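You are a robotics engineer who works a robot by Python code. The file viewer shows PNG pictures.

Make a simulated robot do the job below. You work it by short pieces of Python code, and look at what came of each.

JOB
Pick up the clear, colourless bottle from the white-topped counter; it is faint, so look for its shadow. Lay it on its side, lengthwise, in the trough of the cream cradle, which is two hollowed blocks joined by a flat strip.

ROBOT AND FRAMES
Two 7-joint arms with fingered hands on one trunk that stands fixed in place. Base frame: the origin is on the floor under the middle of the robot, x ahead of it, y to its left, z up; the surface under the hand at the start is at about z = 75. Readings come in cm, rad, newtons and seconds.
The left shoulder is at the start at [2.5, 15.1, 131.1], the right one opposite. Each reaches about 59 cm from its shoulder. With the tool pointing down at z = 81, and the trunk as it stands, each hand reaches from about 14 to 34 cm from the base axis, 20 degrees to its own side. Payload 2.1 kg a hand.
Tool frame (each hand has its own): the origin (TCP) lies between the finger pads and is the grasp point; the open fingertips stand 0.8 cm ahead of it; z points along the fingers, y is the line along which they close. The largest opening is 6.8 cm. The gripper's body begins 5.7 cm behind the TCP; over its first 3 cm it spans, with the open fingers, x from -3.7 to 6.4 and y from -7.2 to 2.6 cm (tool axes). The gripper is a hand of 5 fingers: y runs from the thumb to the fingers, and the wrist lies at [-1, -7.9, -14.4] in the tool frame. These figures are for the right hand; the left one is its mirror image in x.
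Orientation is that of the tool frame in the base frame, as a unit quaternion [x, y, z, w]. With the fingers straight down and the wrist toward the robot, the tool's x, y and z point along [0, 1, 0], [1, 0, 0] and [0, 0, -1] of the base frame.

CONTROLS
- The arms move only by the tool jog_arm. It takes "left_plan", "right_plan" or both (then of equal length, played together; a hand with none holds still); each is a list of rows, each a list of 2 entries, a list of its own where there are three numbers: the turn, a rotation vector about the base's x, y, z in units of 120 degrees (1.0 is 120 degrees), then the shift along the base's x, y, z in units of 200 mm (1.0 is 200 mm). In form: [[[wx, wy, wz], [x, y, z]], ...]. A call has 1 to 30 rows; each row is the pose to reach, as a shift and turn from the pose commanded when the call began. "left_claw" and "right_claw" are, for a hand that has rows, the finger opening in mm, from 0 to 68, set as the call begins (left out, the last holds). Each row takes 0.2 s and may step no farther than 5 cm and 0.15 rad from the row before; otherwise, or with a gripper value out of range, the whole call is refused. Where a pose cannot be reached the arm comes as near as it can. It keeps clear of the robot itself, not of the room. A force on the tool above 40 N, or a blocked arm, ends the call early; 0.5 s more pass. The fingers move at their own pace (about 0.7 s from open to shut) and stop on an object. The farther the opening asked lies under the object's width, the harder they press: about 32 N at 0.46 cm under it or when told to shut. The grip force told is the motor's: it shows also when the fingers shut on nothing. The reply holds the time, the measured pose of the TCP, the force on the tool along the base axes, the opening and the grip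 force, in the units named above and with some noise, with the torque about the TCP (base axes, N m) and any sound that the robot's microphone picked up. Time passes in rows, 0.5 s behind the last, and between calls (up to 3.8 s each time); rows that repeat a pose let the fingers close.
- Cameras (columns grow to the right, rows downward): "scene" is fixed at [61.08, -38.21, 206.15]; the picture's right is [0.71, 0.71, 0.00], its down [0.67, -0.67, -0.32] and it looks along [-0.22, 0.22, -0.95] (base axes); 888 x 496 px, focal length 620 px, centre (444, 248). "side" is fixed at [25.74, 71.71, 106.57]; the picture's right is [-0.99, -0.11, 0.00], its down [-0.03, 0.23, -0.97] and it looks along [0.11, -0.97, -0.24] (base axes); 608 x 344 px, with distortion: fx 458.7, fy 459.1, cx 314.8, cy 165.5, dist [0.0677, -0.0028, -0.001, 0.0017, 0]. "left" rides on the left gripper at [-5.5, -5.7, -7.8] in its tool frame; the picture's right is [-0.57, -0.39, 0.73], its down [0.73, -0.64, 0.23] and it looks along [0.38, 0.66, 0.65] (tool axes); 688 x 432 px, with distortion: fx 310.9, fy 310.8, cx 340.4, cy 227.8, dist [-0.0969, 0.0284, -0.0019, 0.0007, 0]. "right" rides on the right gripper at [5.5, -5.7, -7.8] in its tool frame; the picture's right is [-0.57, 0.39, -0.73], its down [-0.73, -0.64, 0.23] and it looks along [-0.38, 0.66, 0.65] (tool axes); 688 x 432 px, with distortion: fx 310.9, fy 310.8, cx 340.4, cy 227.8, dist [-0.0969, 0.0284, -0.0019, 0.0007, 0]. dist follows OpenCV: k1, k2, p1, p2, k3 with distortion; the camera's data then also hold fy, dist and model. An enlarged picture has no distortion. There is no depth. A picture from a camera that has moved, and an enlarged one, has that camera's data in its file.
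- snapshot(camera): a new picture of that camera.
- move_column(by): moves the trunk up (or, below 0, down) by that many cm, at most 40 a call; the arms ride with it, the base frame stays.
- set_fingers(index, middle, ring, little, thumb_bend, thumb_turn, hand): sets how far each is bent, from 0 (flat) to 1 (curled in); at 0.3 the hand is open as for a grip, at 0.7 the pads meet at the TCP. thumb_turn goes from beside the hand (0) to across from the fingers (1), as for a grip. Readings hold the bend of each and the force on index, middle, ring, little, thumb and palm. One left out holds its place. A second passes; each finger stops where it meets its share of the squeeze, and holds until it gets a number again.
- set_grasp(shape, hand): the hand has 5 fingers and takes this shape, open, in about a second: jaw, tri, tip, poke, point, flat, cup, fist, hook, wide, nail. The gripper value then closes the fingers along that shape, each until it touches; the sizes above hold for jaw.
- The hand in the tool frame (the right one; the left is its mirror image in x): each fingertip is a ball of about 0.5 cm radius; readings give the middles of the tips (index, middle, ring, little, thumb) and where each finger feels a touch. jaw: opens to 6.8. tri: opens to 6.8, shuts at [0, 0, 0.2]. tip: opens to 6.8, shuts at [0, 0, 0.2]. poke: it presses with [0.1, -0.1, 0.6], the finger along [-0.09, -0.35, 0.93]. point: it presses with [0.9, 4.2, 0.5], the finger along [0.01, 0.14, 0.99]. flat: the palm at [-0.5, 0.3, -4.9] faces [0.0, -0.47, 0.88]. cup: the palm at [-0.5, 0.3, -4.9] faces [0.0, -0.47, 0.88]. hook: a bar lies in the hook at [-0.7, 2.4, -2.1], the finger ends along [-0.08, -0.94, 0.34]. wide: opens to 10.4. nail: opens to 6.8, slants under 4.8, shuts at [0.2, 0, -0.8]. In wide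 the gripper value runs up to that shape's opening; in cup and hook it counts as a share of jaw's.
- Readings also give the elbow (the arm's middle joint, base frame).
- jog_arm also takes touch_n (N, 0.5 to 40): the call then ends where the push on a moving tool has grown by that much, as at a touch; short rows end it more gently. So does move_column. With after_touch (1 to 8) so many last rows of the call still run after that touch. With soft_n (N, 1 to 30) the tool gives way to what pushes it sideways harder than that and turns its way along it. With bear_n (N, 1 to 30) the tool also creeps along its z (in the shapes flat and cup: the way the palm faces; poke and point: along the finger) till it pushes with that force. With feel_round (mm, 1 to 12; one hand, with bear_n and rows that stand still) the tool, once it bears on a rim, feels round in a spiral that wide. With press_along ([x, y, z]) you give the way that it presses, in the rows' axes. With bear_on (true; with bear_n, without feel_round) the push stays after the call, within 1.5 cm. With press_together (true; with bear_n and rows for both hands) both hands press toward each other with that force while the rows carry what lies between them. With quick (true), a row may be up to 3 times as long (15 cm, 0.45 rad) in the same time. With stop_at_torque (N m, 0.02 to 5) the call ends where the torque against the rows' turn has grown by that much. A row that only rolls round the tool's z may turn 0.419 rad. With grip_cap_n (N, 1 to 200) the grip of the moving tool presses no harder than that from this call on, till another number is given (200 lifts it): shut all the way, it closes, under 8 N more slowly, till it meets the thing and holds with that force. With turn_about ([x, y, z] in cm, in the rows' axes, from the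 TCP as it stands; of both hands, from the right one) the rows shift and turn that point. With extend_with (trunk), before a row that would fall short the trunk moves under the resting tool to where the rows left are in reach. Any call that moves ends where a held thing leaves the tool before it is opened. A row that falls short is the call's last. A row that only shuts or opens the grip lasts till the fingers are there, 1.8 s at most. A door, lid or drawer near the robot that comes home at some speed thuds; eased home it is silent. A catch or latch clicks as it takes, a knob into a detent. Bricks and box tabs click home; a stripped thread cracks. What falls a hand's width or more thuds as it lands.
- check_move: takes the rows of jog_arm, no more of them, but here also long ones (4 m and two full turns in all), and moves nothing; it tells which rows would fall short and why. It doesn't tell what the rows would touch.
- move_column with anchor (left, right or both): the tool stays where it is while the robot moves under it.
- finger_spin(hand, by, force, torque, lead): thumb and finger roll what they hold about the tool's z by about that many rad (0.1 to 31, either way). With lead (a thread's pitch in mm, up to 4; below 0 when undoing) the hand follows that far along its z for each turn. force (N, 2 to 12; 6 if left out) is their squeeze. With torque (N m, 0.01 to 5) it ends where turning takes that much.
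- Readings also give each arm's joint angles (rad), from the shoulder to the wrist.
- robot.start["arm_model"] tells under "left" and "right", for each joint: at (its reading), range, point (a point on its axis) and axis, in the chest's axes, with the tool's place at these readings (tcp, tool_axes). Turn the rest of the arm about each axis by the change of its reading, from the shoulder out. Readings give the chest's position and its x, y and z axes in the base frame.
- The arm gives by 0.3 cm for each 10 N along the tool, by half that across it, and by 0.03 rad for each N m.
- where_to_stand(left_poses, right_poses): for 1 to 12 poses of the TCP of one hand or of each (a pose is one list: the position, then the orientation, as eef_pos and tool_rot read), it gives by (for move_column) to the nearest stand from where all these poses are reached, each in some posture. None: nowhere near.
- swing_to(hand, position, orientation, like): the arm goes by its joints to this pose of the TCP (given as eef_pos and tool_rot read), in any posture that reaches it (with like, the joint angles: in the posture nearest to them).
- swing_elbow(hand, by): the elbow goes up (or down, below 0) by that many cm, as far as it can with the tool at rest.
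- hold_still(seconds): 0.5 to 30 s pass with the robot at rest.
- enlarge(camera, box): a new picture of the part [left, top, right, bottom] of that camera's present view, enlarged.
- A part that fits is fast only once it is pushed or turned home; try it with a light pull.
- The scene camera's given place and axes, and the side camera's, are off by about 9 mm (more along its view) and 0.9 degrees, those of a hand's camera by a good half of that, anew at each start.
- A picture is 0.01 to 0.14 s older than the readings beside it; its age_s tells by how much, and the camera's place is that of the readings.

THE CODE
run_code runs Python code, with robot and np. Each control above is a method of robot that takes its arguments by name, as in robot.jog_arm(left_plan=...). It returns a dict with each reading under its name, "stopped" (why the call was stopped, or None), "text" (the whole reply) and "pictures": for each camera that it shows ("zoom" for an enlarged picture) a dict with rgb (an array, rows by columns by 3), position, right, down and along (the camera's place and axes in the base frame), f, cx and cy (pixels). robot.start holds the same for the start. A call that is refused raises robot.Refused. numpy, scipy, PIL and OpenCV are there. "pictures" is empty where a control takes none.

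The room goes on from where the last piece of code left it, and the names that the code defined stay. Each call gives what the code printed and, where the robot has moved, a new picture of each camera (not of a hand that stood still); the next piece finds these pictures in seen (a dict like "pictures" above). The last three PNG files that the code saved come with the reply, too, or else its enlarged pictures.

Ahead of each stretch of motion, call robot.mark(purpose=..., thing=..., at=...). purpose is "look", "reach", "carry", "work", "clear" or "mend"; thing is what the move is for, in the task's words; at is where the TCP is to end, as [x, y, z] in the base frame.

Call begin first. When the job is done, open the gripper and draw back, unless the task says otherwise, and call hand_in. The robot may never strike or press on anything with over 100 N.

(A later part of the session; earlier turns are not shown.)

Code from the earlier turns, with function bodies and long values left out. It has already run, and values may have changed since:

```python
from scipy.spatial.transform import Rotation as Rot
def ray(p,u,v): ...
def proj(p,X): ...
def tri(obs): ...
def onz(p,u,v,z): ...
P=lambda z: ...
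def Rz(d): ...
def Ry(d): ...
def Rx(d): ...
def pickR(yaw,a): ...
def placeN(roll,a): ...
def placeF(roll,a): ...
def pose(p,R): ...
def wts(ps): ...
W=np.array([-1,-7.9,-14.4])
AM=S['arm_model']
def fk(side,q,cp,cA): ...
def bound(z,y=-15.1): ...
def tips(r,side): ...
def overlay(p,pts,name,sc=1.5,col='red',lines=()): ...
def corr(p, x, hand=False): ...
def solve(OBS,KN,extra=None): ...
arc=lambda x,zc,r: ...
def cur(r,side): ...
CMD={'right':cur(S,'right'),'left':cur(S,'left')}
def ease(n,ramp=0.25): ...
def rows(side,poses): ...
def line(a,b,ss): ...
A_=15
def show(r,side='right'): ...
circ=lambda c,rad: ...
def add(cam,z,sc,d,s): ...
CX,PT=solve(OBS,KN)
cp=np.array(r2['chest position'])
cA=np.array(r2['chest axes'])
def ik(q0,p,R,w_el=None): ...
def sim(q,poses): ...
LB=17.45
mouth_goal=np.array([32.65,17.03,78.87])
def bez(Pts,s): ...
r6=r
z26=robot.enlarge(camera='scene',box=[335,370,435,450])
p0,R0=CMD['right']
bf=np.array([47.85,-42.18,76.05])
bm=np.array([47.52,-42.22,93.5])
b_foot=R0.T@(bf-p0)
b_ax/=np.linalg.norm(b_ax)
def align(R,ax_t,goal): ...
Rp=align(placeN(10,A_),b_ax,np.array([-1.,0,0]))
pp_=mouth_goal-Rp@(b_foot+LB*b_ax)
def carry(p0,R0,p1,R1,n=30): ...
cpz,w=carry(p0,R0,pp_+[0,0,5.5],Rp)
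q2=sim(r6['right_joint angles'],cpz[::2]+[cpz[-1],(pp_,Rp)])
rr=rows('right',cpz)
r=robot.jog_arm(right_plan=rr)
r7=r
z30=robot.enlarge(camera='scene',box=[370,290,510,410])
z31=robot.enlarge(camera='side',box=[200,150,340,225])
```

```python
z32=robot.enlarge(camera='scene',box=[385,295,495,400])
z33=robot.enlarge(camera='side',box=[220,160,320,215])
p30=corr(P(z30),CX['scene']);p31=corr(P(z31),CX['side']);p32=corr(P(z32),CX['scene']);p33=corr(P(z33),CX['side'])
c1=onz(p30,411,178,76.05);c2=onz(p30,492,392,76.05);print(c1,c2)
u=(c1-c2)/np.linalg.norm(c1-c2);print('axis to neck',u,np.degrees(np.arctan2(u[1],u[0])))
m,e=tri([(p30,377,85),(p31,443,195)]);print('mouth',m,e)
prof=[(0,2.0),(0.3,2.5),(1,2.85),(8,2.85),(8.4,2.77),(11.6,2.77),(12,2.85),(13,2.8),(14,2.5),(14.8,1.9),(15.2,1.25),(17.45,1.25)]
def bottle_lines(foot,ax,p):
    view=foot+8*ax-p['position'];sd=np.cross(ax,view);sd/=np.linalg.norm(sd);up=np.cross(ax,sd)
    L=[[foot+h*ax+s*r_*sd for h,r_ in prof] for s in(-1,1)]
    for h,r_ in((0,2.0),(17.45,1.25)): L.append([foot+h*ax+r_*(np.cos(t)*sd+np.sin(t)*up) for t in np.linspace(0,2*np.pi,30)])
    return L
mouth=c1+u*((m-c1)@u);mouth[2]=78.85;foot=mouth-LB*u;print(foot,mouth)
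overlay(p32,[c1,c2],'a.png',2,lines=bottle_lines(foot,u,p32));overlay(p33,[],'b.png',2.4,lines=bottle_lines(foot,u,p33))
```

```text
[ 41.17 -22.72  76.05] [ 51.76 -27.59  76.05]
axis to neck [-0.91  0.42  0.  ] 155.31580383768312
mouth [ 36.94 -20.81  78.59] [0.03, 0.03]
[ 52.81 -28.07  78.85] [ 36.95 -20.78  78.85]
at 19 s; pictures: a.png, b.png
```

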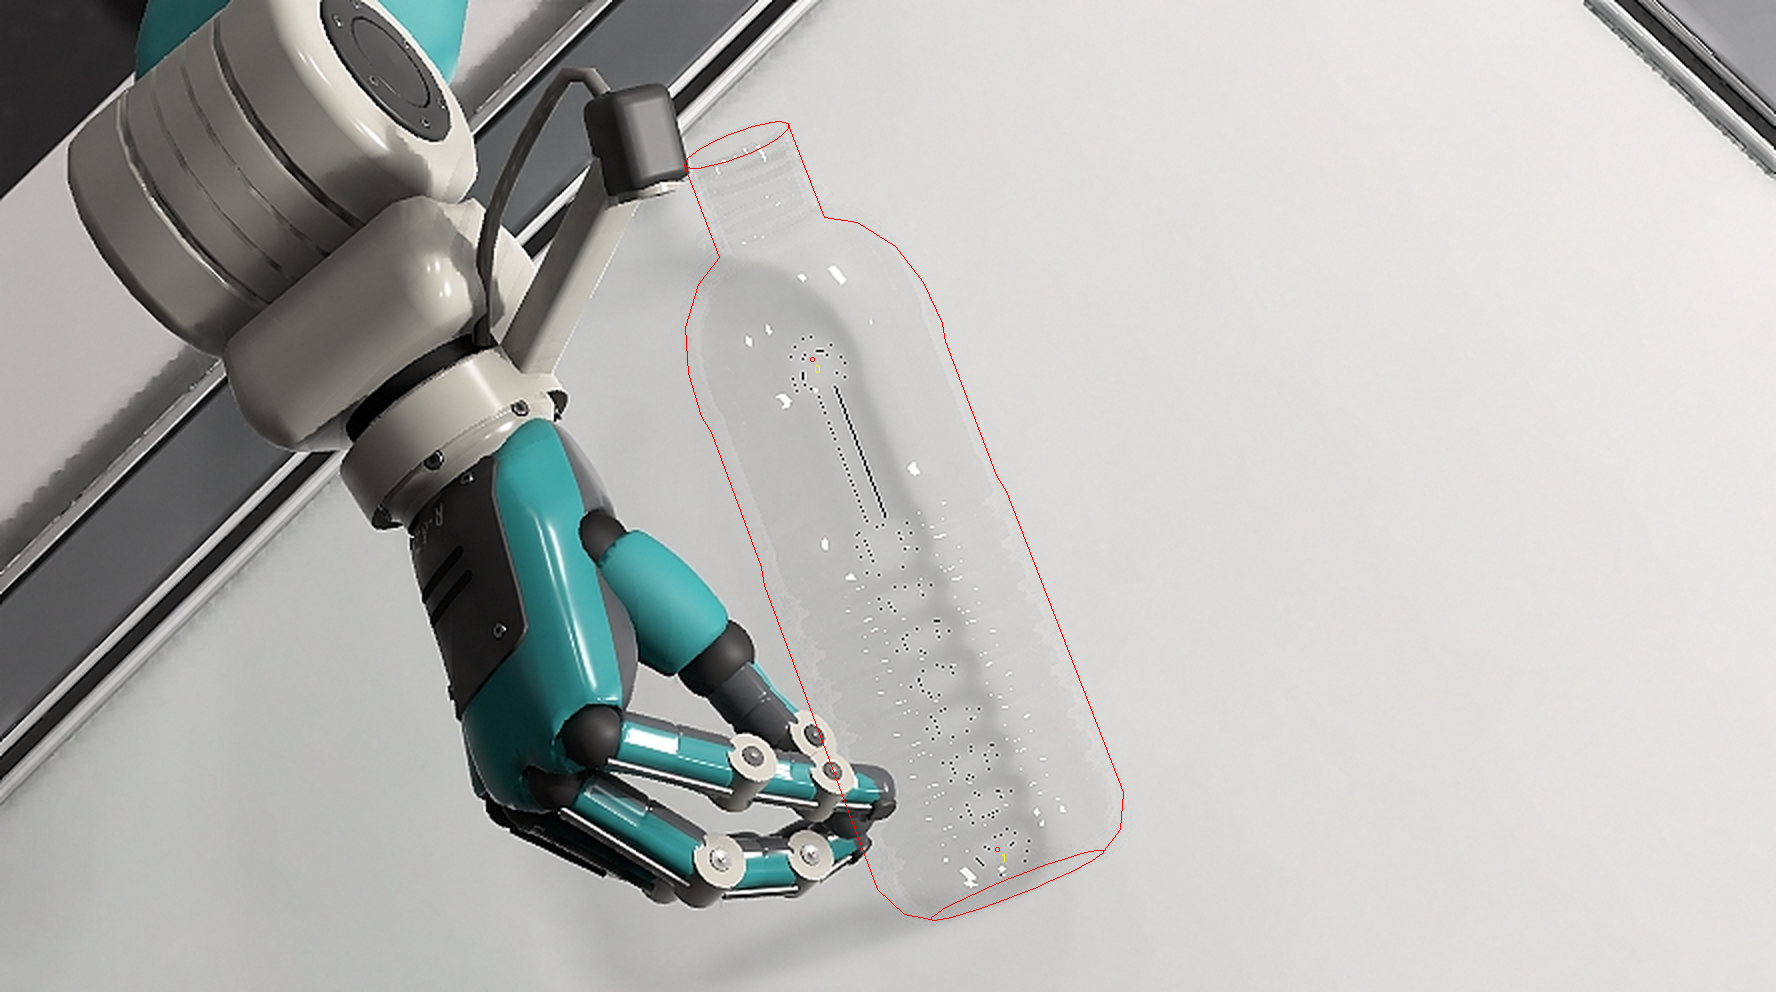

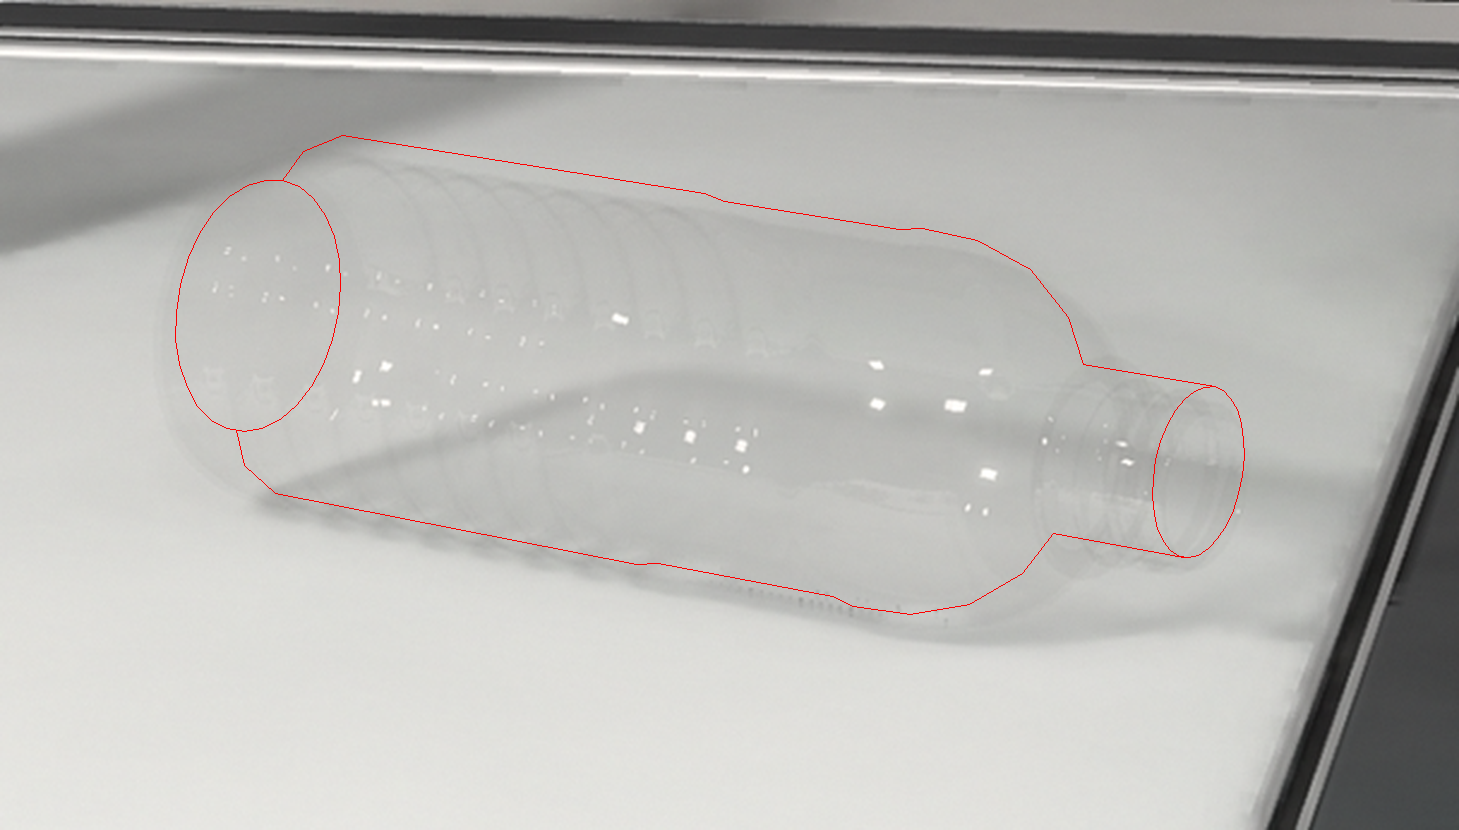

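```python
p26=corr(P(z26),CX['scene']); p6,R6=cur(r6,'right')
def tool_pt(p,u,v,x,p0,R0):
    o,d=ray(p,u,v); o=R0.T@(o-p0); d=R0.T@d; return o+d*(x-o[0])/d[0]
J={'iMCP':(273,243,0.8),'iPIP':(312,338,1.1),'iDIP':(347,379,1.0),'itip':(375,400,.35),'mPIP':(283,350,0),'lMCP':(300,232,-2.6),'lPIP':(320,278,-2.2),'lDIP':(340,318,-2.2),'ltip':(350,348,-2.8),'tbase':(345,125,0.5),'tMCP':(432,165,0.3),'tIP':(489,212,0.8),'ttip':(515,250,.15),'palm':(322,215,-.5)}
JT={k:tool_pt(p26,*v,p6,R6) for k,v in J.items()}
for k,v in JT.items(): print(k,v,[round(float(np.hypot(v[1],v[2]-z0)-2.78),2) for z0 in(0,-.5,-1,-1.5)])
for a in (0,4,8):
    for roll in (10,15,20,25):
        R=placeN(roll,a); W_=np.array([39.8,17.05,78.4])+R@W
        print(a,roll,'dist %.1f'%np.linalg.norm(W_-(cp+cA.T@np.array(AM['right']['point'][1]))),'up %.1f'%np.linalg.norm(W_+[0,0,5]-(cp+cA.T@np.array(AM['right']['point'][1]))),ik(q2,np.array([39.8,17.05,78.4]),R))
```

```text
iMCP [ 0.8   1.94 -5.35] [2.91, 2.44, 1.98, 1.53]
iPIP [ 1.1   3.01 -2.53] [1.15, 0.85, 0.6, 0.4]
iDIP [ 1.    3.11 -0.89] [0.46, 0.36, 0.33, 0.39]
itip [0.35 2.99 0.27] [0.22, 0.3, 0.46, 0.69]
mPIP [ 0.    3.93 -2.74] [2.01, 1.74, 1.51, 1.34]
lMCP [-2.6   1.28 -4.6 ] [1.99, 1.51, 1.04, 0.57]
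lPIP [-2.2   1.79 -3.2 ] [0.88, 0.45, 0.05, -0.32]
lDIP [-2.2   2.19 -1.88] [0.1, -0.2, -0.42, -0.56]
ltip [-2.8   2.62 -0.91] [-0.01, -0.13, -0.16, -0.09]
tbase [ 0.5  -1.98 -6.31] [3.83, 3.36, 2.89, 2.42]
tMCP [ 0.3  -3.02 -3.54] [1.87, 1.5, 1.16, 0.86]
tIP [ 0.8  -3.27 -1.35] [0.76, 0.6, 0.51, 0.5]
ttip [ 0.15 -3.05  0.14] [0.27, 0.33, 0.47, 0.68]
palm [-0.5   0.38 -4.74] [1.98, 1.48, 0.98, 0.48]
0 10 dist 41.3 up 41.1 (array([ 1.31, -0.4 , -0.56,  0.69,  0.99, -1.29, -0.9 ]), np.float64(0.0005156355778731464))
0 15 dist 40.8 up 40.6 (array([ 1.23, -0.39, -0.48,  0.78,  0.97, -1.29, -0.94]), np.float64(0.00031299940332148483))
0 20 dist 40.5 up 40.1 (array([ 1.17, -0.36, -0.45,  0.84,  1.01, -1.27, -0.98]), np.float64(0.00025891215740275563))
0 25 dist 40.2 up 39.7 (array([ 1.12, -0.35, -0.41,  0.88,  1.06, -1.24, -1.03]), np.float64(0.0002422652196401865))
4 10 dist 40.4 up 40.3 (array([ 1.23, -0.39, -0.54,  0.84,  0.88, -1.3 , -0.87]), np.float64(0.00021167120291393522))
4 15 dist 40.0 up 39.7 (array([ 1.17, -0.36, -0.52,  0.91,  0.92, -1.27, -0.9 ]), np.float64(0.00016012503430432672))
4 20 dist 39.6 up 39.2 (array([ 1.11, -0.34, -0.49,  0.97,  0.97, -1.24, -0.94]), np.float64(0.0001402565772913347))
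4 25 dist 39.3 up 38.8 (array([ 1.06, -0.33, -0.46,  1.  ,  1.02, -1.21, -1.  ]), np.float64(0.0001424799314718111))
8 10 dist 39.6 up 39.4 (array([ 1.17, -0.36, -0.58,  0.96,  0.84, -1.29, -0.84]), np.float64(0.0001021476925056554))
8 15 dist 39.1 up 38.8 (array([ 1.12, -0.34, -0.56,  1.03,  0.87, -1.25, -0.87]), np.float64(7.615215016632009e-05))
8 20 dist 38.7 up 38.3 (array([ 1.06, -0.32, -0.53,  1.07,  0.92, -1.21, -0.91]), np.float64(7.345327068652035e-05))
8 25 dist 38.5 up 37.9 (array([ 1.01, -0.31, -0.49,  1.1 ,  0.97, -1.18, -0.97]), np.float64(8.843256175057238e-05))
at 19 s; pictures: none, as the robot has not moved
```

```python
foot=np.array([52.85,-28.05,78.65]);mouth=np.array([37.0,-20.75,78.65]);u=(mouth-foot)/np.linalg.norm(mouth-foot)
yaw=np.degrees(np.arctan2(-u[1],-u[0]));print(yaw)
A_=8;Z0=0.8;HG=9.8
Rg=Rz(yaw)@placeN(0,A_)
pg=foot+HG*u+Z0*Rg[:,2]; pre=pg+[0,0,7]
CMD['right']=cur(r7,'right')
n=19;ss=ease(n,0.2)
pr=line(CMD['right'],(pre,Rg),ss)
print(pg,np.degrees(Rot.from_matrix(Rg@CMD['right'][1].T).magnitude()))
q3=sim(r7['right_joint angles'],pr[::3]+[(pg,Rg)])
rr=rows('right',pr)
Rp=placeN(12,A_);pp_=np.array([32.65+LB-HG,17.03,78.8])+Z0*Rp[:,2];print(pp_)
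print(robot.check_move(right_plan=rows('right',pr[::2]+[(pg,Rg),(pg+[0,0,8],Rg),(pp_+[0,0,6],Rp),(pp_,Rp)]))['text'])
```

```text
-24.729276436532295
[ 44.05 -24.    77.86] 121.75855724739594
[ 50.87 -30.56  97.47] [ 1.04  0.23  0.46  1.64  0.36 -0.98  0.55] elbow [ 23.32 -21.07  82.89] edge 7.9 err 0.00
[ 49.98 -29.7   95.82] [ 0.98  0.35  0.44  1.61  0.67 -1.05  0.29] elbow [ 22.01 -23.57  82.59] edge 8.1 err 0.00
[ 48.62 -28.4   93.31] [ 0.99  0.48  0.41  1.49  0.98 -1.24 -0.12] elbow [ 21.27 -25.92  83.55] edge 9.3 err 0.00
[ 47.26 -27.09  90.8 ] [ 1.06  0.56  0.31  1.34  1.13 -1.45 -0.45] elbow [ 21.41 -27.33  85.32] edge 10.8 err 0.00
[ 45.91 -25.78  88.29] [ 1.16  0.61  0.14  1.23  1.17 -1.64 -0.73] elbow [ 22.04 -27.76  87.09] edge 12.3 err 0.00
[ 44.59 -24.51  85.85] [ 1.23  0.61 -0.05  1.18  1.14 -1.8  -0.96] elbow [ 22.8  -27.37  88.15] edge 13.2 err 0.00
[ 44.05 -24.    84.86] [ 1.24  0.6  -0.13  1.19  1.12 -1.86 -1.04] elbow [ 23.08 -27.07  88.31] edge 13.3 err 0.00
[ 44.05 -24.    77.86] [ 1.03  0.59 -0.1   1.21  1.1  -1.69 -1.14] elbow [ 21.33 -26.94  84.71] edge 10.3 err 0.00
right 19 rows, max step 1.05 0.14
[40.41 17.19 78.03]
right 14 rows, max step 41.39 0.479
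every row is in reach
right fingertips at the last pose, as now bent (base frame): [[39.9, 17.3, 77.7], [41.0, 17.6, 77.8], [42.1, 17.3, 78.2], [42.9, 17.3, 79.2], [40.5, 17.5, 78.0]]
at 19 s; pictures: scene, right, side
```

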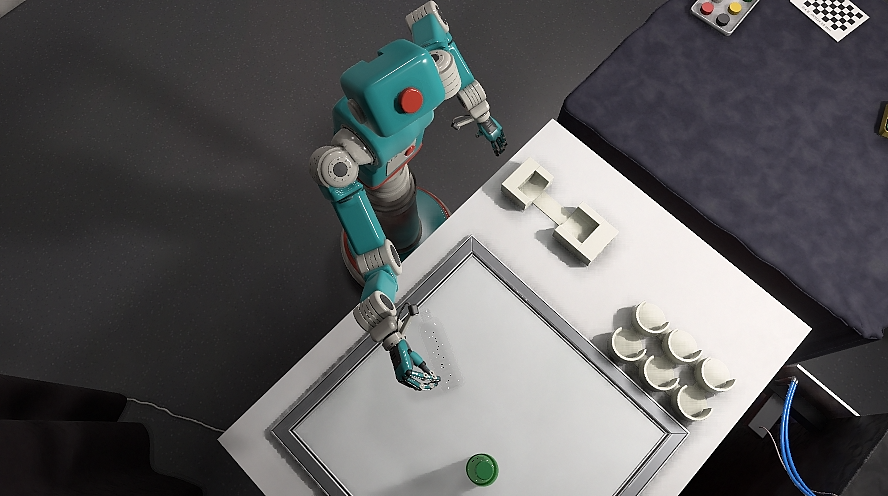

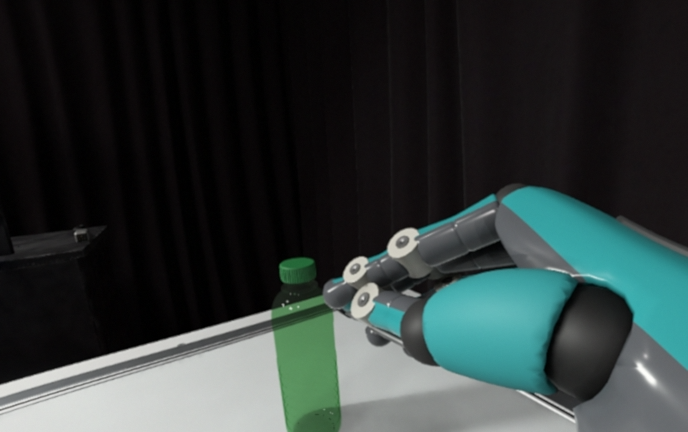

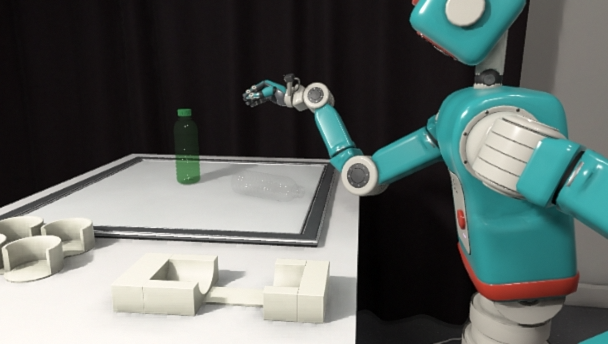

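```python
robot.mark(purpose='mend',thing='clear bottle',at=[float(x) for x in pre])
r=robot.jog_arm(right_plan=rr,right_claw=68); CMD['right']=pr[-1]
show(r); r8=r
z34=robot.enlarge(camera='scene',box=[375,290,495,400])
z35=robot.enlarge(camera='side',box=[215,130,325,215])
p34=corr(P(z34),CX['scene']);p35=corr(P(z35),CX['side']);p36=corr(r['pictures']['right'],CX['right'])
T8=list(tips(r8,'right'))
overlay(p34,T8,'a.png',1.7,lines=bottle_lines(foot,u,p34));overlay(p35,T8,'b.png',2.4,lines=bottle_lines(foot,u,p35));overlay(p36,T8,'c.png',2,lines=bottle_lines(foot,u,p36))
```

```text
stopped None t 22.9
  right_eef_pos [43.84, -23.96, 84.8]
  right_tool_rot [0.213, 0.975, -0.015, 0.067]
  right_force [0.4, 0.1, 0.5]
  right_moment [0.03, 0.02, 0.04]
  right_grip_width 6.65
  right_gripper_force 0.0
  right_shape jaw
  right_bend [0.3, 0.3, 0.3, 0.32, 0.32, 0.97]
  right_finger forces [0.0, 0.1, 0.0, 0.0, 0.1, 0.0]
  right_fingertips [[0.41, 3.91, 0.16], [-0.69, 3.95, 0.17], [-1.77, 3.88, 0.12], [-2.82, 3.67, -1.2], [0.02, -3.86, 0.13]]
  right_joint angles [1.236, 0.667, -0.215, 1.236, 1.223, -1.806, -0.988]
  right_elbow [22.49, -28.16, 88.56]
  right joints allow a turn about the tool's z of [1.92, -0.698]
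  trunk travel left (down, up) [-19.0, 71.3]
  chest position [4.27, -0.01, 95.09]
  chest axes [[0.9841, 0.0, -0.1777], [0.0, 1.0, 0.0001], [0.1777, -0.0001, 0.9841]]
Traceback (most recent call last):
  File "code30", line 7, in <module>
    p34=corr(P(z34),CX['scene']);p35=corr(P(z35),CX['side']);p36=corr(r['pictures']['right'],CX['right'])
                                                                      ~~~~~~~~~~~~~^^^^^^^^^
KeyError: 'right'
at 23 s; pictures: scene, right, side, 342_zoom.png, 343_zoom.png
```

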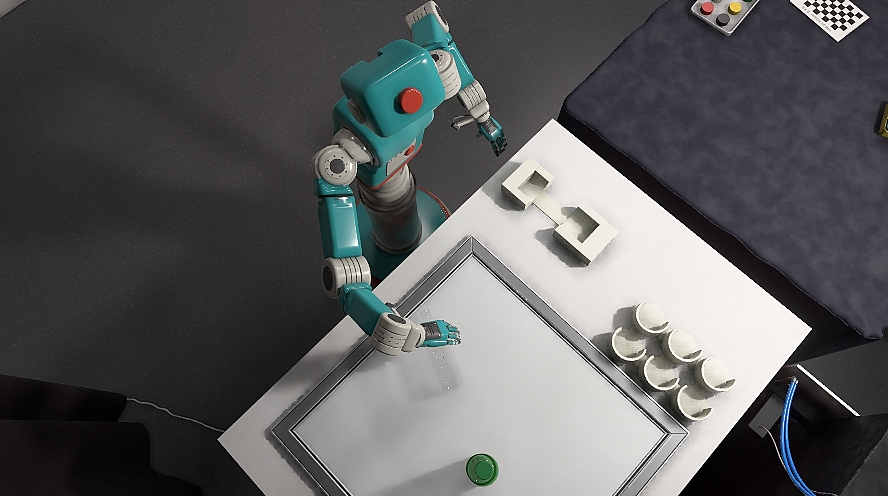

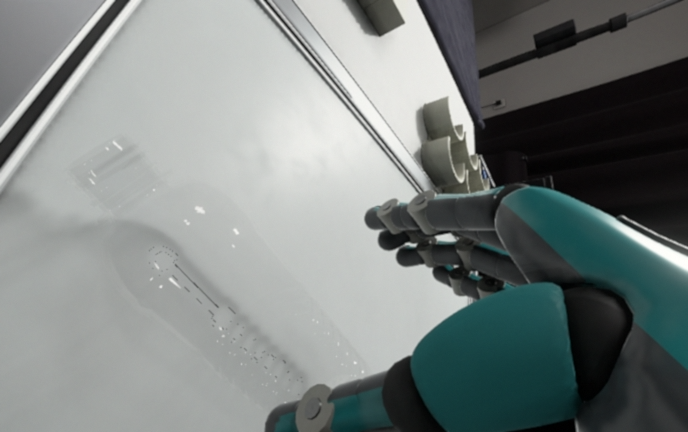

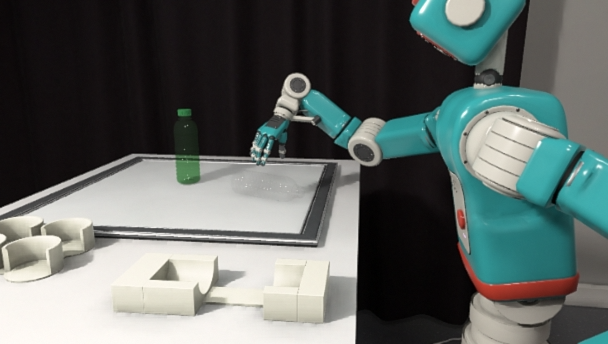

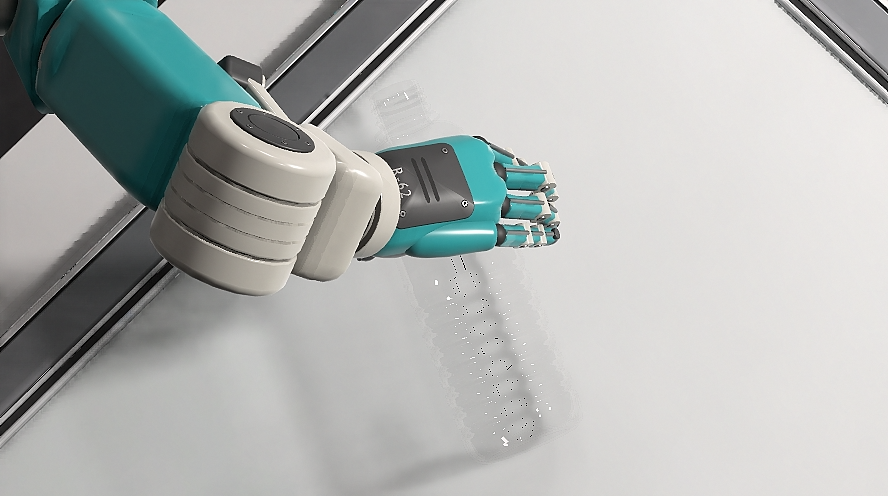

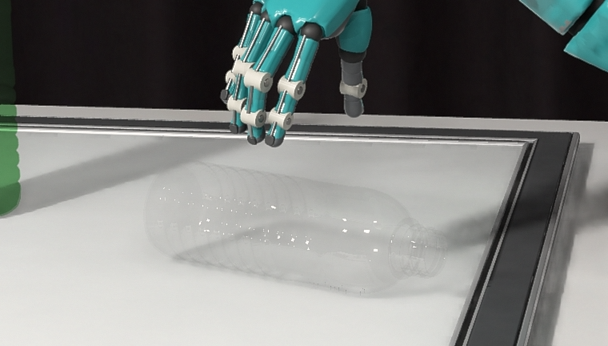

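```python
p34=corr(P(z34),CX['scene']);p35=corr(P(z35),CX['side']);p36=corr(seen['right'],CX['right'])
T8=list(tips(r8,'right'))
cl=[[foot+h*u-[0,0,2.65] for h in np.linspace(0,14,15)]]
overlay(p34,T8,'a.png',1.7,lines=bottle_lines(foot,u,p34)+cl);overlay(p35,T8,'b.png',2.4,lines=bottle_lines(foot,u,p35));overlay(p36,T8,'c.png',2.2,lines=bottle_lines(foot,u,p36)+cl)
```

```text
at 23 s; pictures: a.png, b.png, c.png
```

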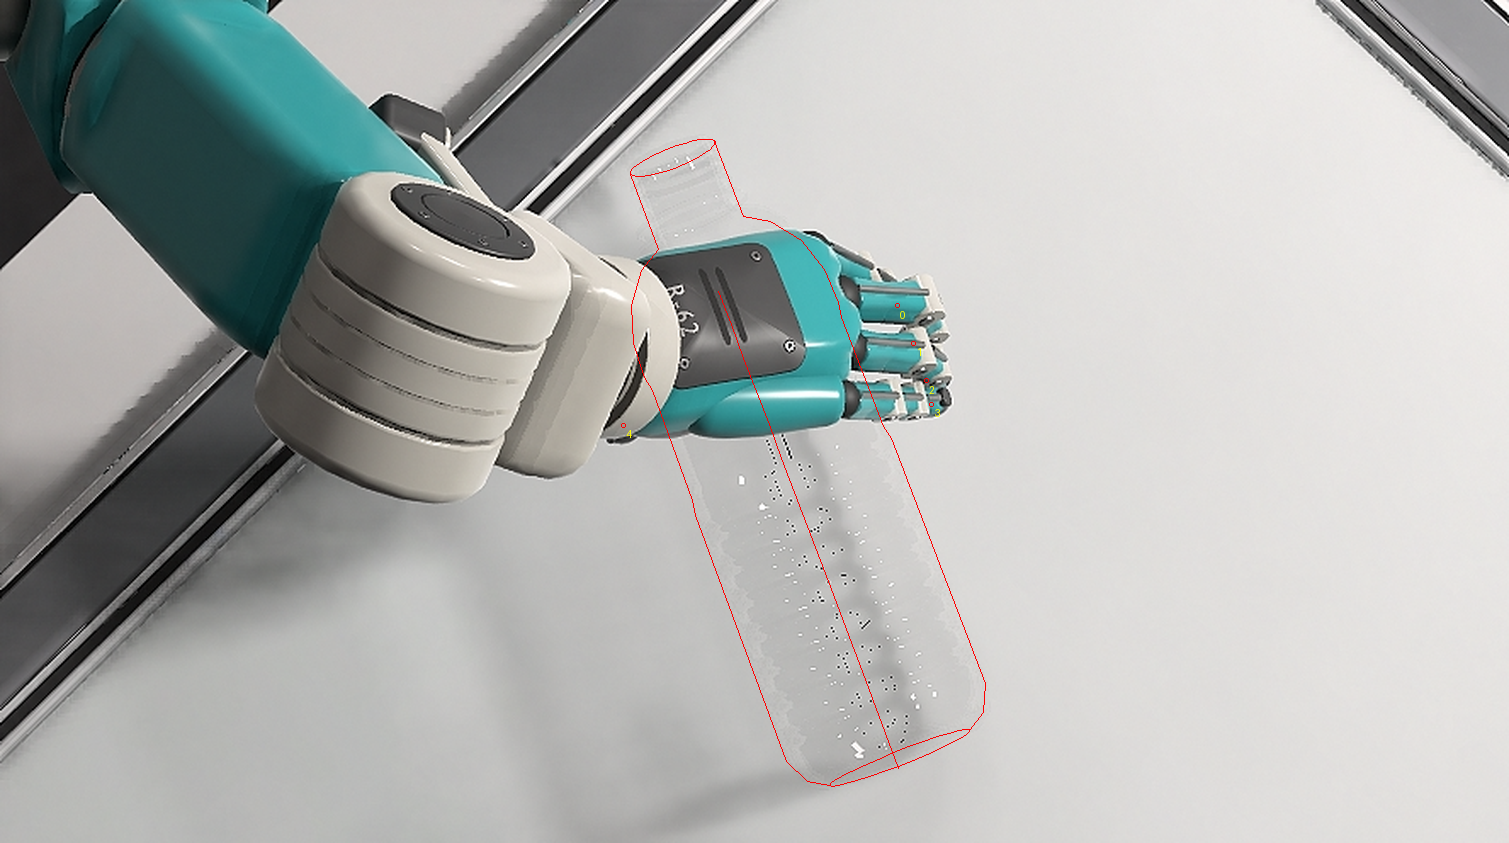

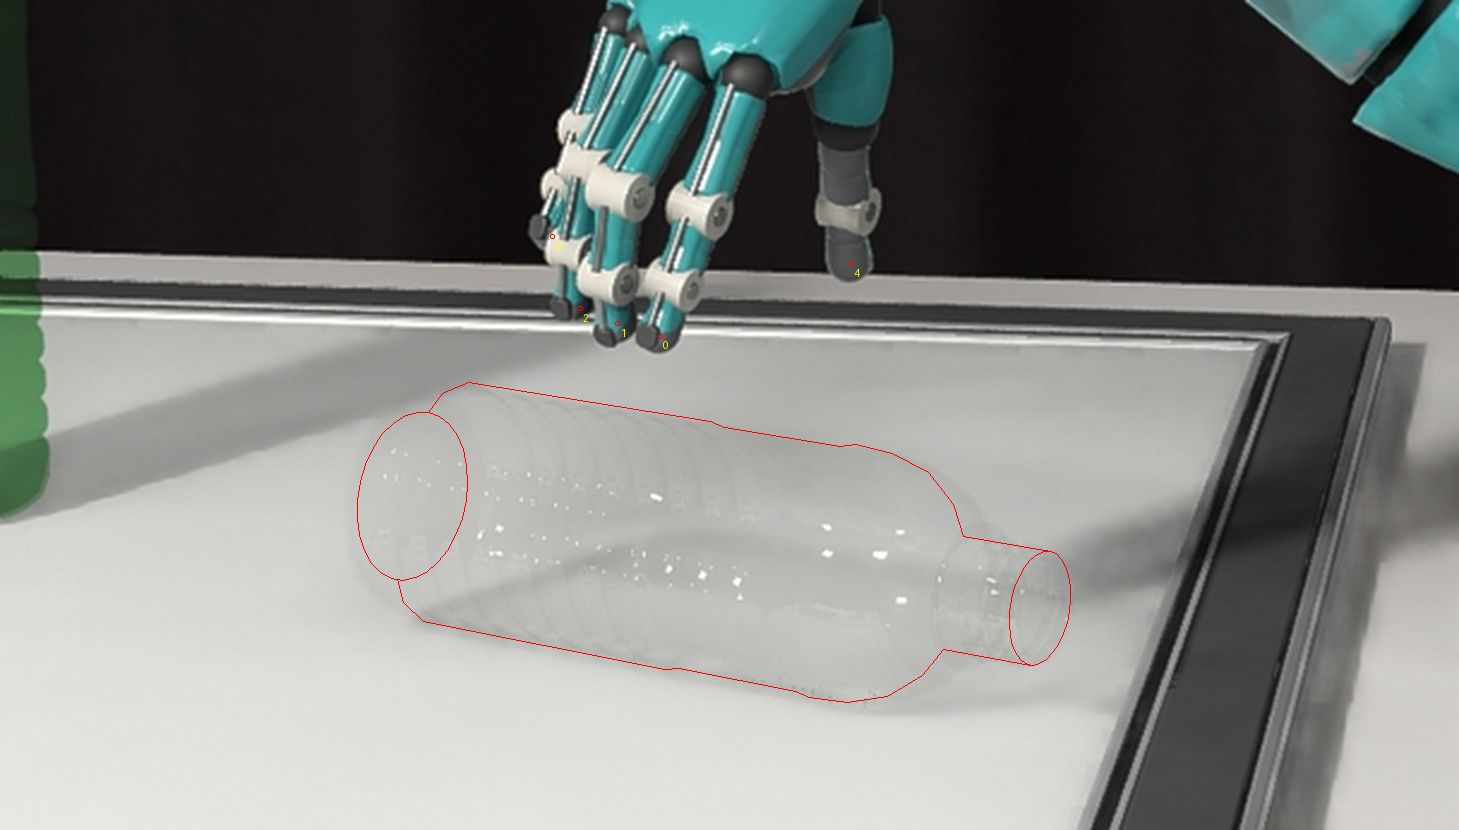

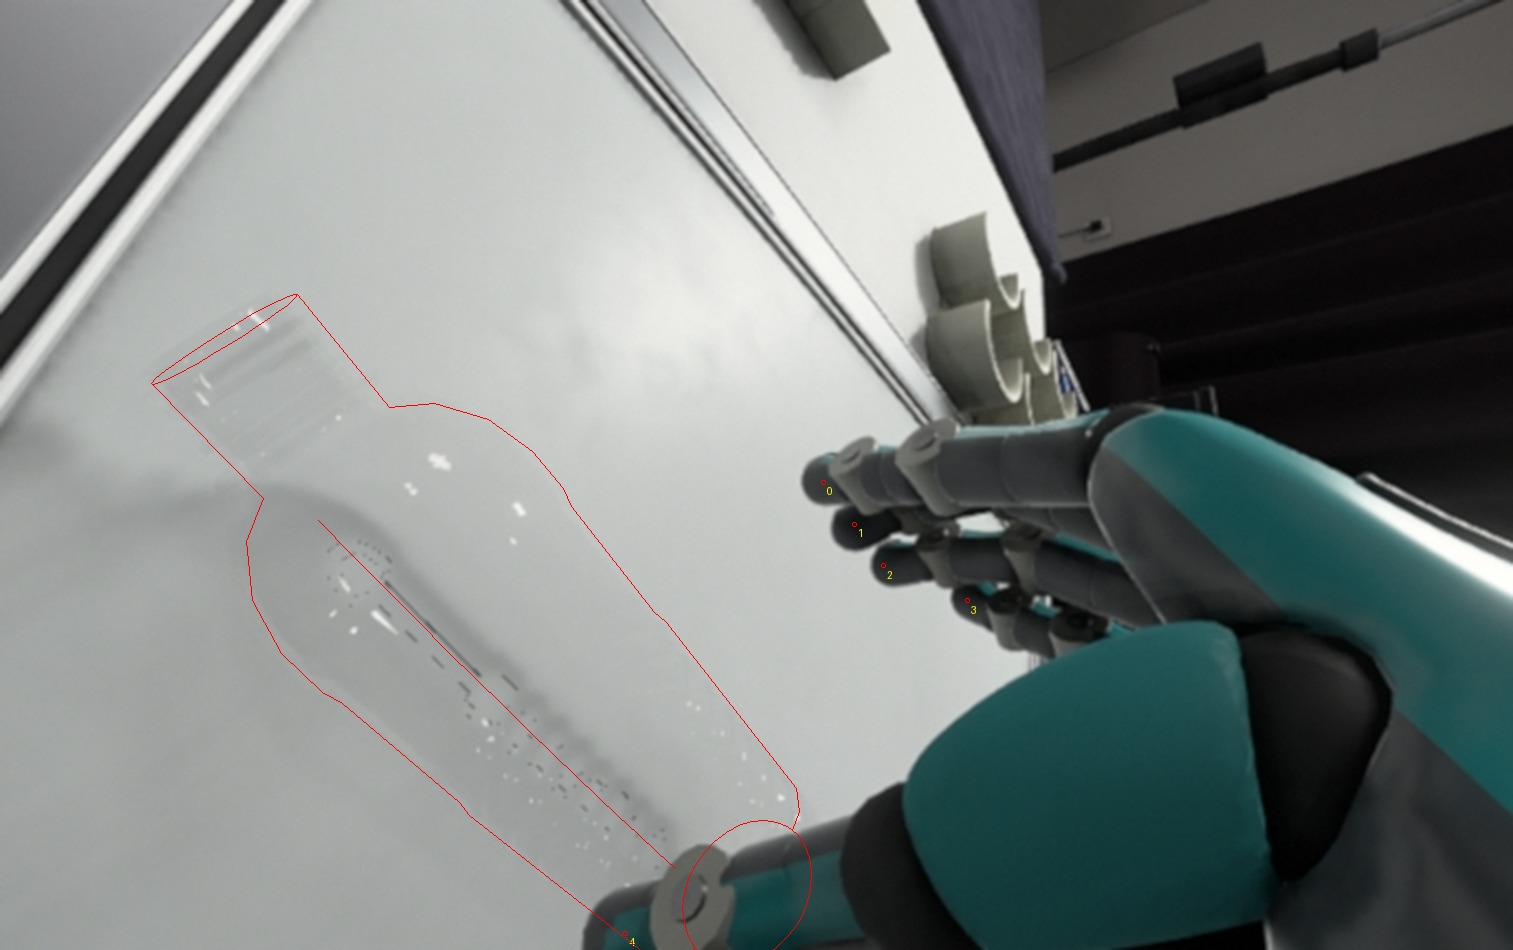

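```python
CMD['right']=cur(r8,'right')
pr=line(CMD['right'],(pg,Rg),ease(8,0.3))
robot.mark(purpose='mend',thing='clear bottle',at=[float(x) for x in pg])
r=robot.jog_arm(right_plan=rows('right',pr)); CMD['right']=pr[-1]
show(r); r9=r
z37=robot.enlarge(camera='scene',box=[375,290,495,400])
z38=robot.enlarge(camera='side',box=[215,130,325,215])
```

```text
right 8 rows, max step 1.23 0.0
stopped None t 24.8
  right_eef_pos [44.04, -24.14, 77.88]
  right_tool_rot [0.213, 0.974, -0.017, 0.071]
  right_force [0.8, -0.3, 0.2]
  right_moment [-0.01, 0.02, 0.02]
  right_grip_width 6.65
  right_gripper_force 0.1
  right_shape jaw
  right_bend [0.3, 0.3, 0.3, 0.32, 0.32, 0.97]
  right_finger forces [0.1, 0.1, 0.0, 0.0, 0.0, 0.1]
  right_fingertips [[0.41, 3.91, 0.16], [-0.69, 3.95, 0.17], [-1.77, 3.88, 0.12], [-2.82, 3.67, -1.2], [0.02, -3.86, 0.13]]
  right_joint angles [1.025, 0.661, -0.195, 1.237, 1.201, -1.635, -1.101]
  right_elbow [20.66, -27.95, 85.23]
  right joints allow a turn about the tool's z of [3.665, -0.698]
  trunk travel left (down, up) [-19.0, 71.3]
  chest position [4.26, -0.01, 95.1]
  chest axes [[0.9841, 0.0, -0.1776], [0.0, 1.0, 0.0001], [0.1776, -0.0001, 0.9841]]
at 25 s; pictures: scene, right, side, 346_zoom.png, 347_zoom.png
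```

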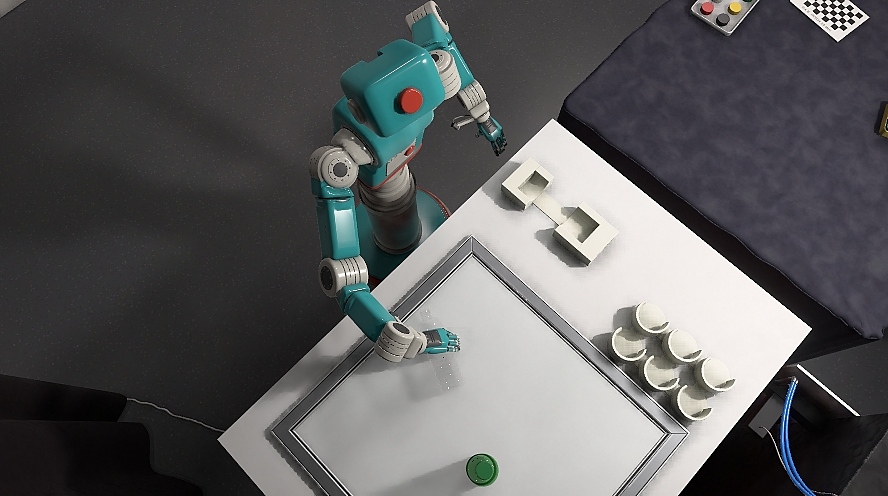

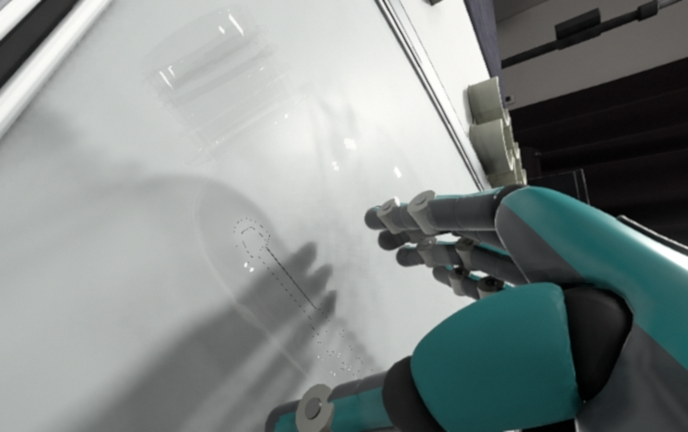

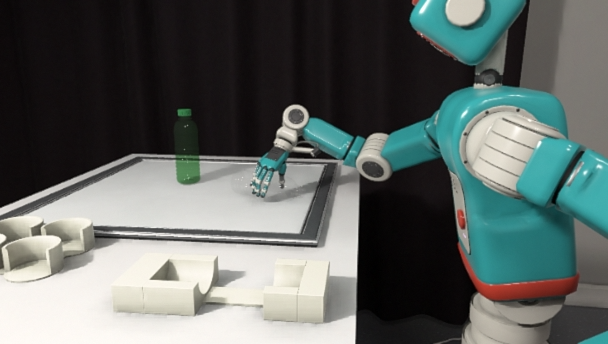

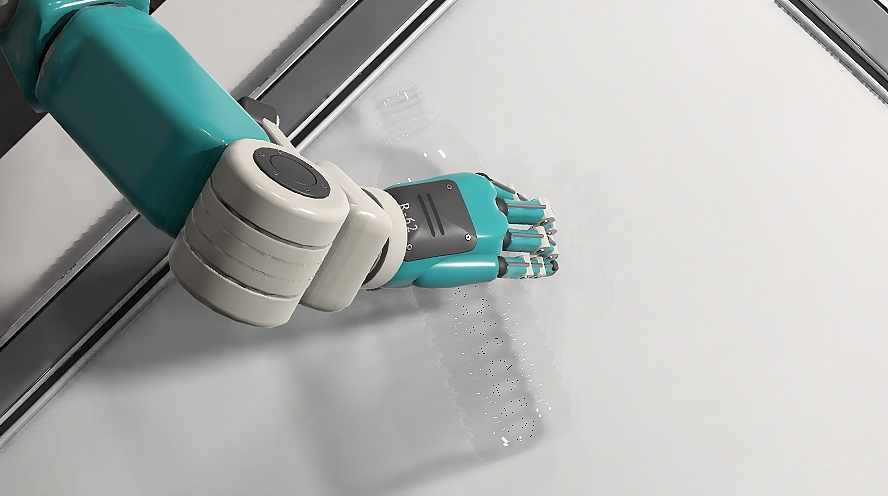

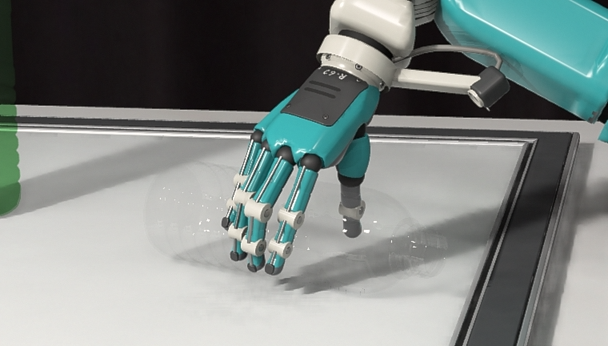

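```python
robot.mark(purpose='mend',thing='clear bottle',at=[float(x) for x in pg])
r=robot.jog_arm(right_plan=[[[0,0,0],[0,0,0]]]*4,right_claw=0,grip_cap_n=8)
show(r); r10=r
z39=robot.enlarge(camera='scene',box=[375,290,495,400])
z40=robot.enlarge(camera='side',box=[215,130,325,215])
```

```text
stopped None t 26.3
  right_eef_pos [44.05, -24.14, 77.9]
  right_tool_rot [0.213, 0.974, -0.017, 0.071]
  right_force [1.2, 0.1, 1.3]
  right_mean force [-0.04, -0.11, -0.1]
  right_moment [-0.01, 0.01, 0.03]
  right_grip_width 5.13
  right_gripper_force 7.9
  right_shape jaw
  right_bend [0.44, 0.43, 0.43, 0.44, 0.36, 0.98]
  right_finger forces [4.5, 1.9, 1.5, 0.1, 8.0, 0.1]
  right_fingertips [[0.36, 2.67, 0.28], [-0.77, 2.76, 0.33], [-1.78, 2.8, 0.0], [-2.75, 2.85, -0.78], [-0.01, -3.21, 0.38]]
  right_touch [[0.44, 2.44, 0.06], [-0.8, 2.35, 0.26], [-1.78, 2.46, -0.09], None, [0.09, -2.86, -0.69]]
  right_joint angles [1.026, 0.661, -0.195, 1.237, 1.201, -1.635, -1.1]
  right_elbow [20.66, -27.95, 85.23]
  right joints allow a turn about the tool's z of [3.665, -0.698]
  trunk travel left (down, up) [-19.0, 71.3]
  chest position [4.26, -0.01, 95.1]
  chest axes [[0.9841, 0.0, -0.1775], [0.0, 1.0, 0.0001], [0.1775, -0.0001, 0.9841]]
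at 26 s; pictures: scene, right, side, 350_zoom.png, 351_zoom.png
```

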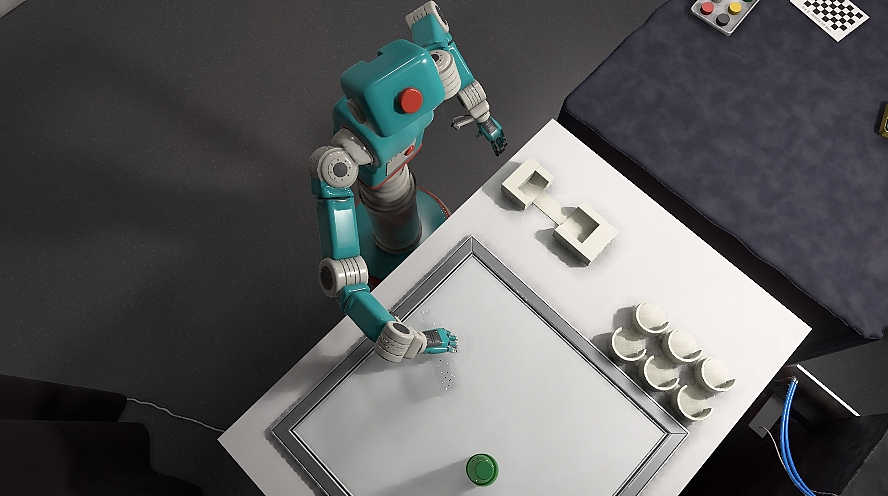

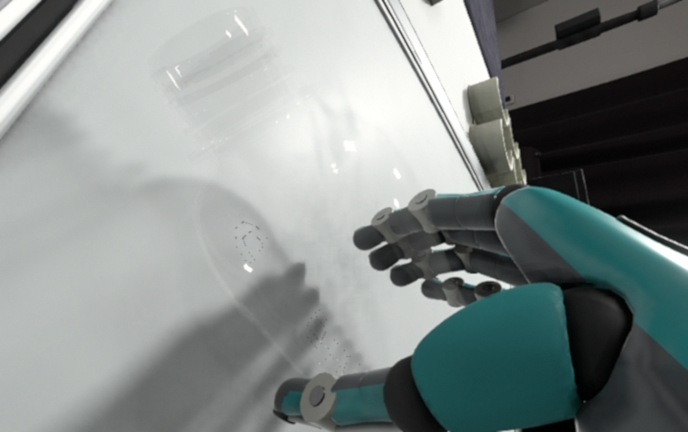

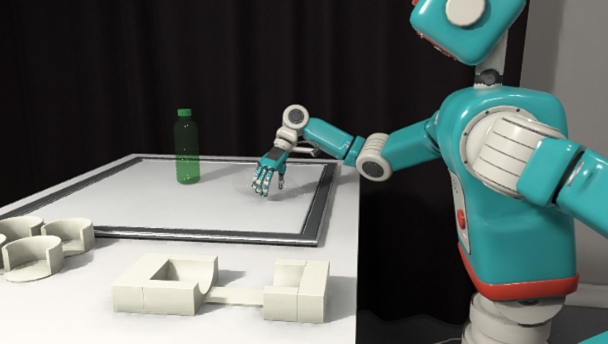

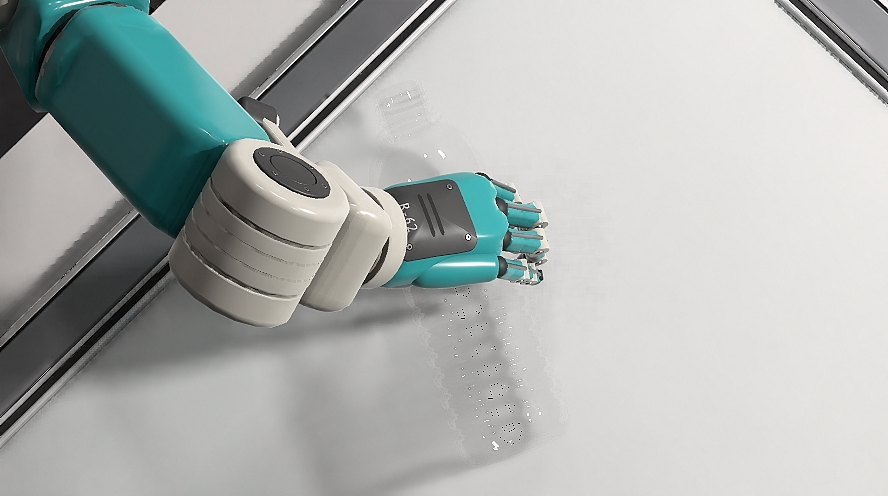

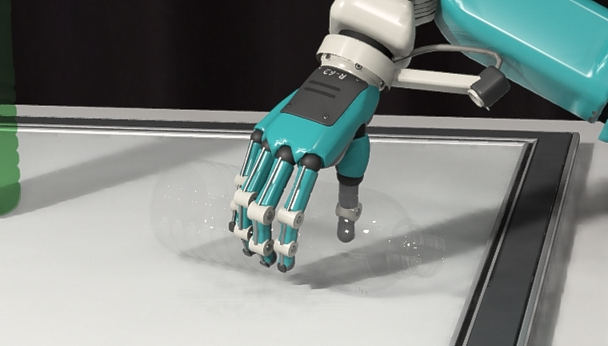

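```python
h0=seen['right']
CMD['right']=cur(r10,'right')
p0,R0=CMD['right']
pr=line(CMD['right'],(p0+[0,0,4],R0),ease(6,0.35))
robot.mark(purpose='carry',thing='clear bottle',at=[float(x) for x in pr[-1][0]])
r=robot.jog_arm(right_plan=rows('right',pr)); CMD['right']=pr[-1]
show(r); r11=r
z41=robot.enlarge(camera='scene',box=[375,290,495,400])
z42=robot.enlarge(camera='side',box=[215,130,325,215])
```

```text
right 6 rows, max step 1.02 0
stopped None t 28.0
  right_eef_pos [44.09, -23.96, 81.93]
  right_tool_rot [0.213, 0.974, -0.017, 0.071]
  right_force [0.1, -0.3, 0.7]
  right_moment [0.01, 0.0, 0.0]
  right_grip_width 5.06
  right_gripper_force 8.1
  right_shape jaw
  right_bend [0.45, 0.45, 0.44, 0.46, 0.36, 0.98]
  right_finger forces [4.5, 1.7, 1.9, 0.1, 8.1, 0.0]
  right_fingertips [[0.37, 2.71, 0.3], [-0.78, 2.6, 0.18], [-1.77, 2.65, -0.04], [-2.72, 2.72, -0.84], [0.09, -3.19, 0.12]]
  right_touch [[0.43, 2.41, 0.07], [-0.81, 2.3, 0.12], [-1.88, 2.52, -0.07], None, [0.03, -2.89, -0.86]]
  right_joint angles [1.143, 0.668, -0.206, 1.248, 1.213, -1.733, -1.03]
  right_elbow [21.59, -28.06, 86.8]
  right joints allow a turn about the tool's z of [3.665, -0.698]
  trunk travel left (down, up) [-19.0, 71.3]
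  chest position [4.27, -0.01, 95.09]
  chest axes [[0.9841, 0.0, -0.1777], [0.0, 1.0, 0.0001], [0.1777, -0.0001, 0.9841]]
at 28 s; pictures: scene, right, side, 354_zoom.png, 355_zoom.png
```

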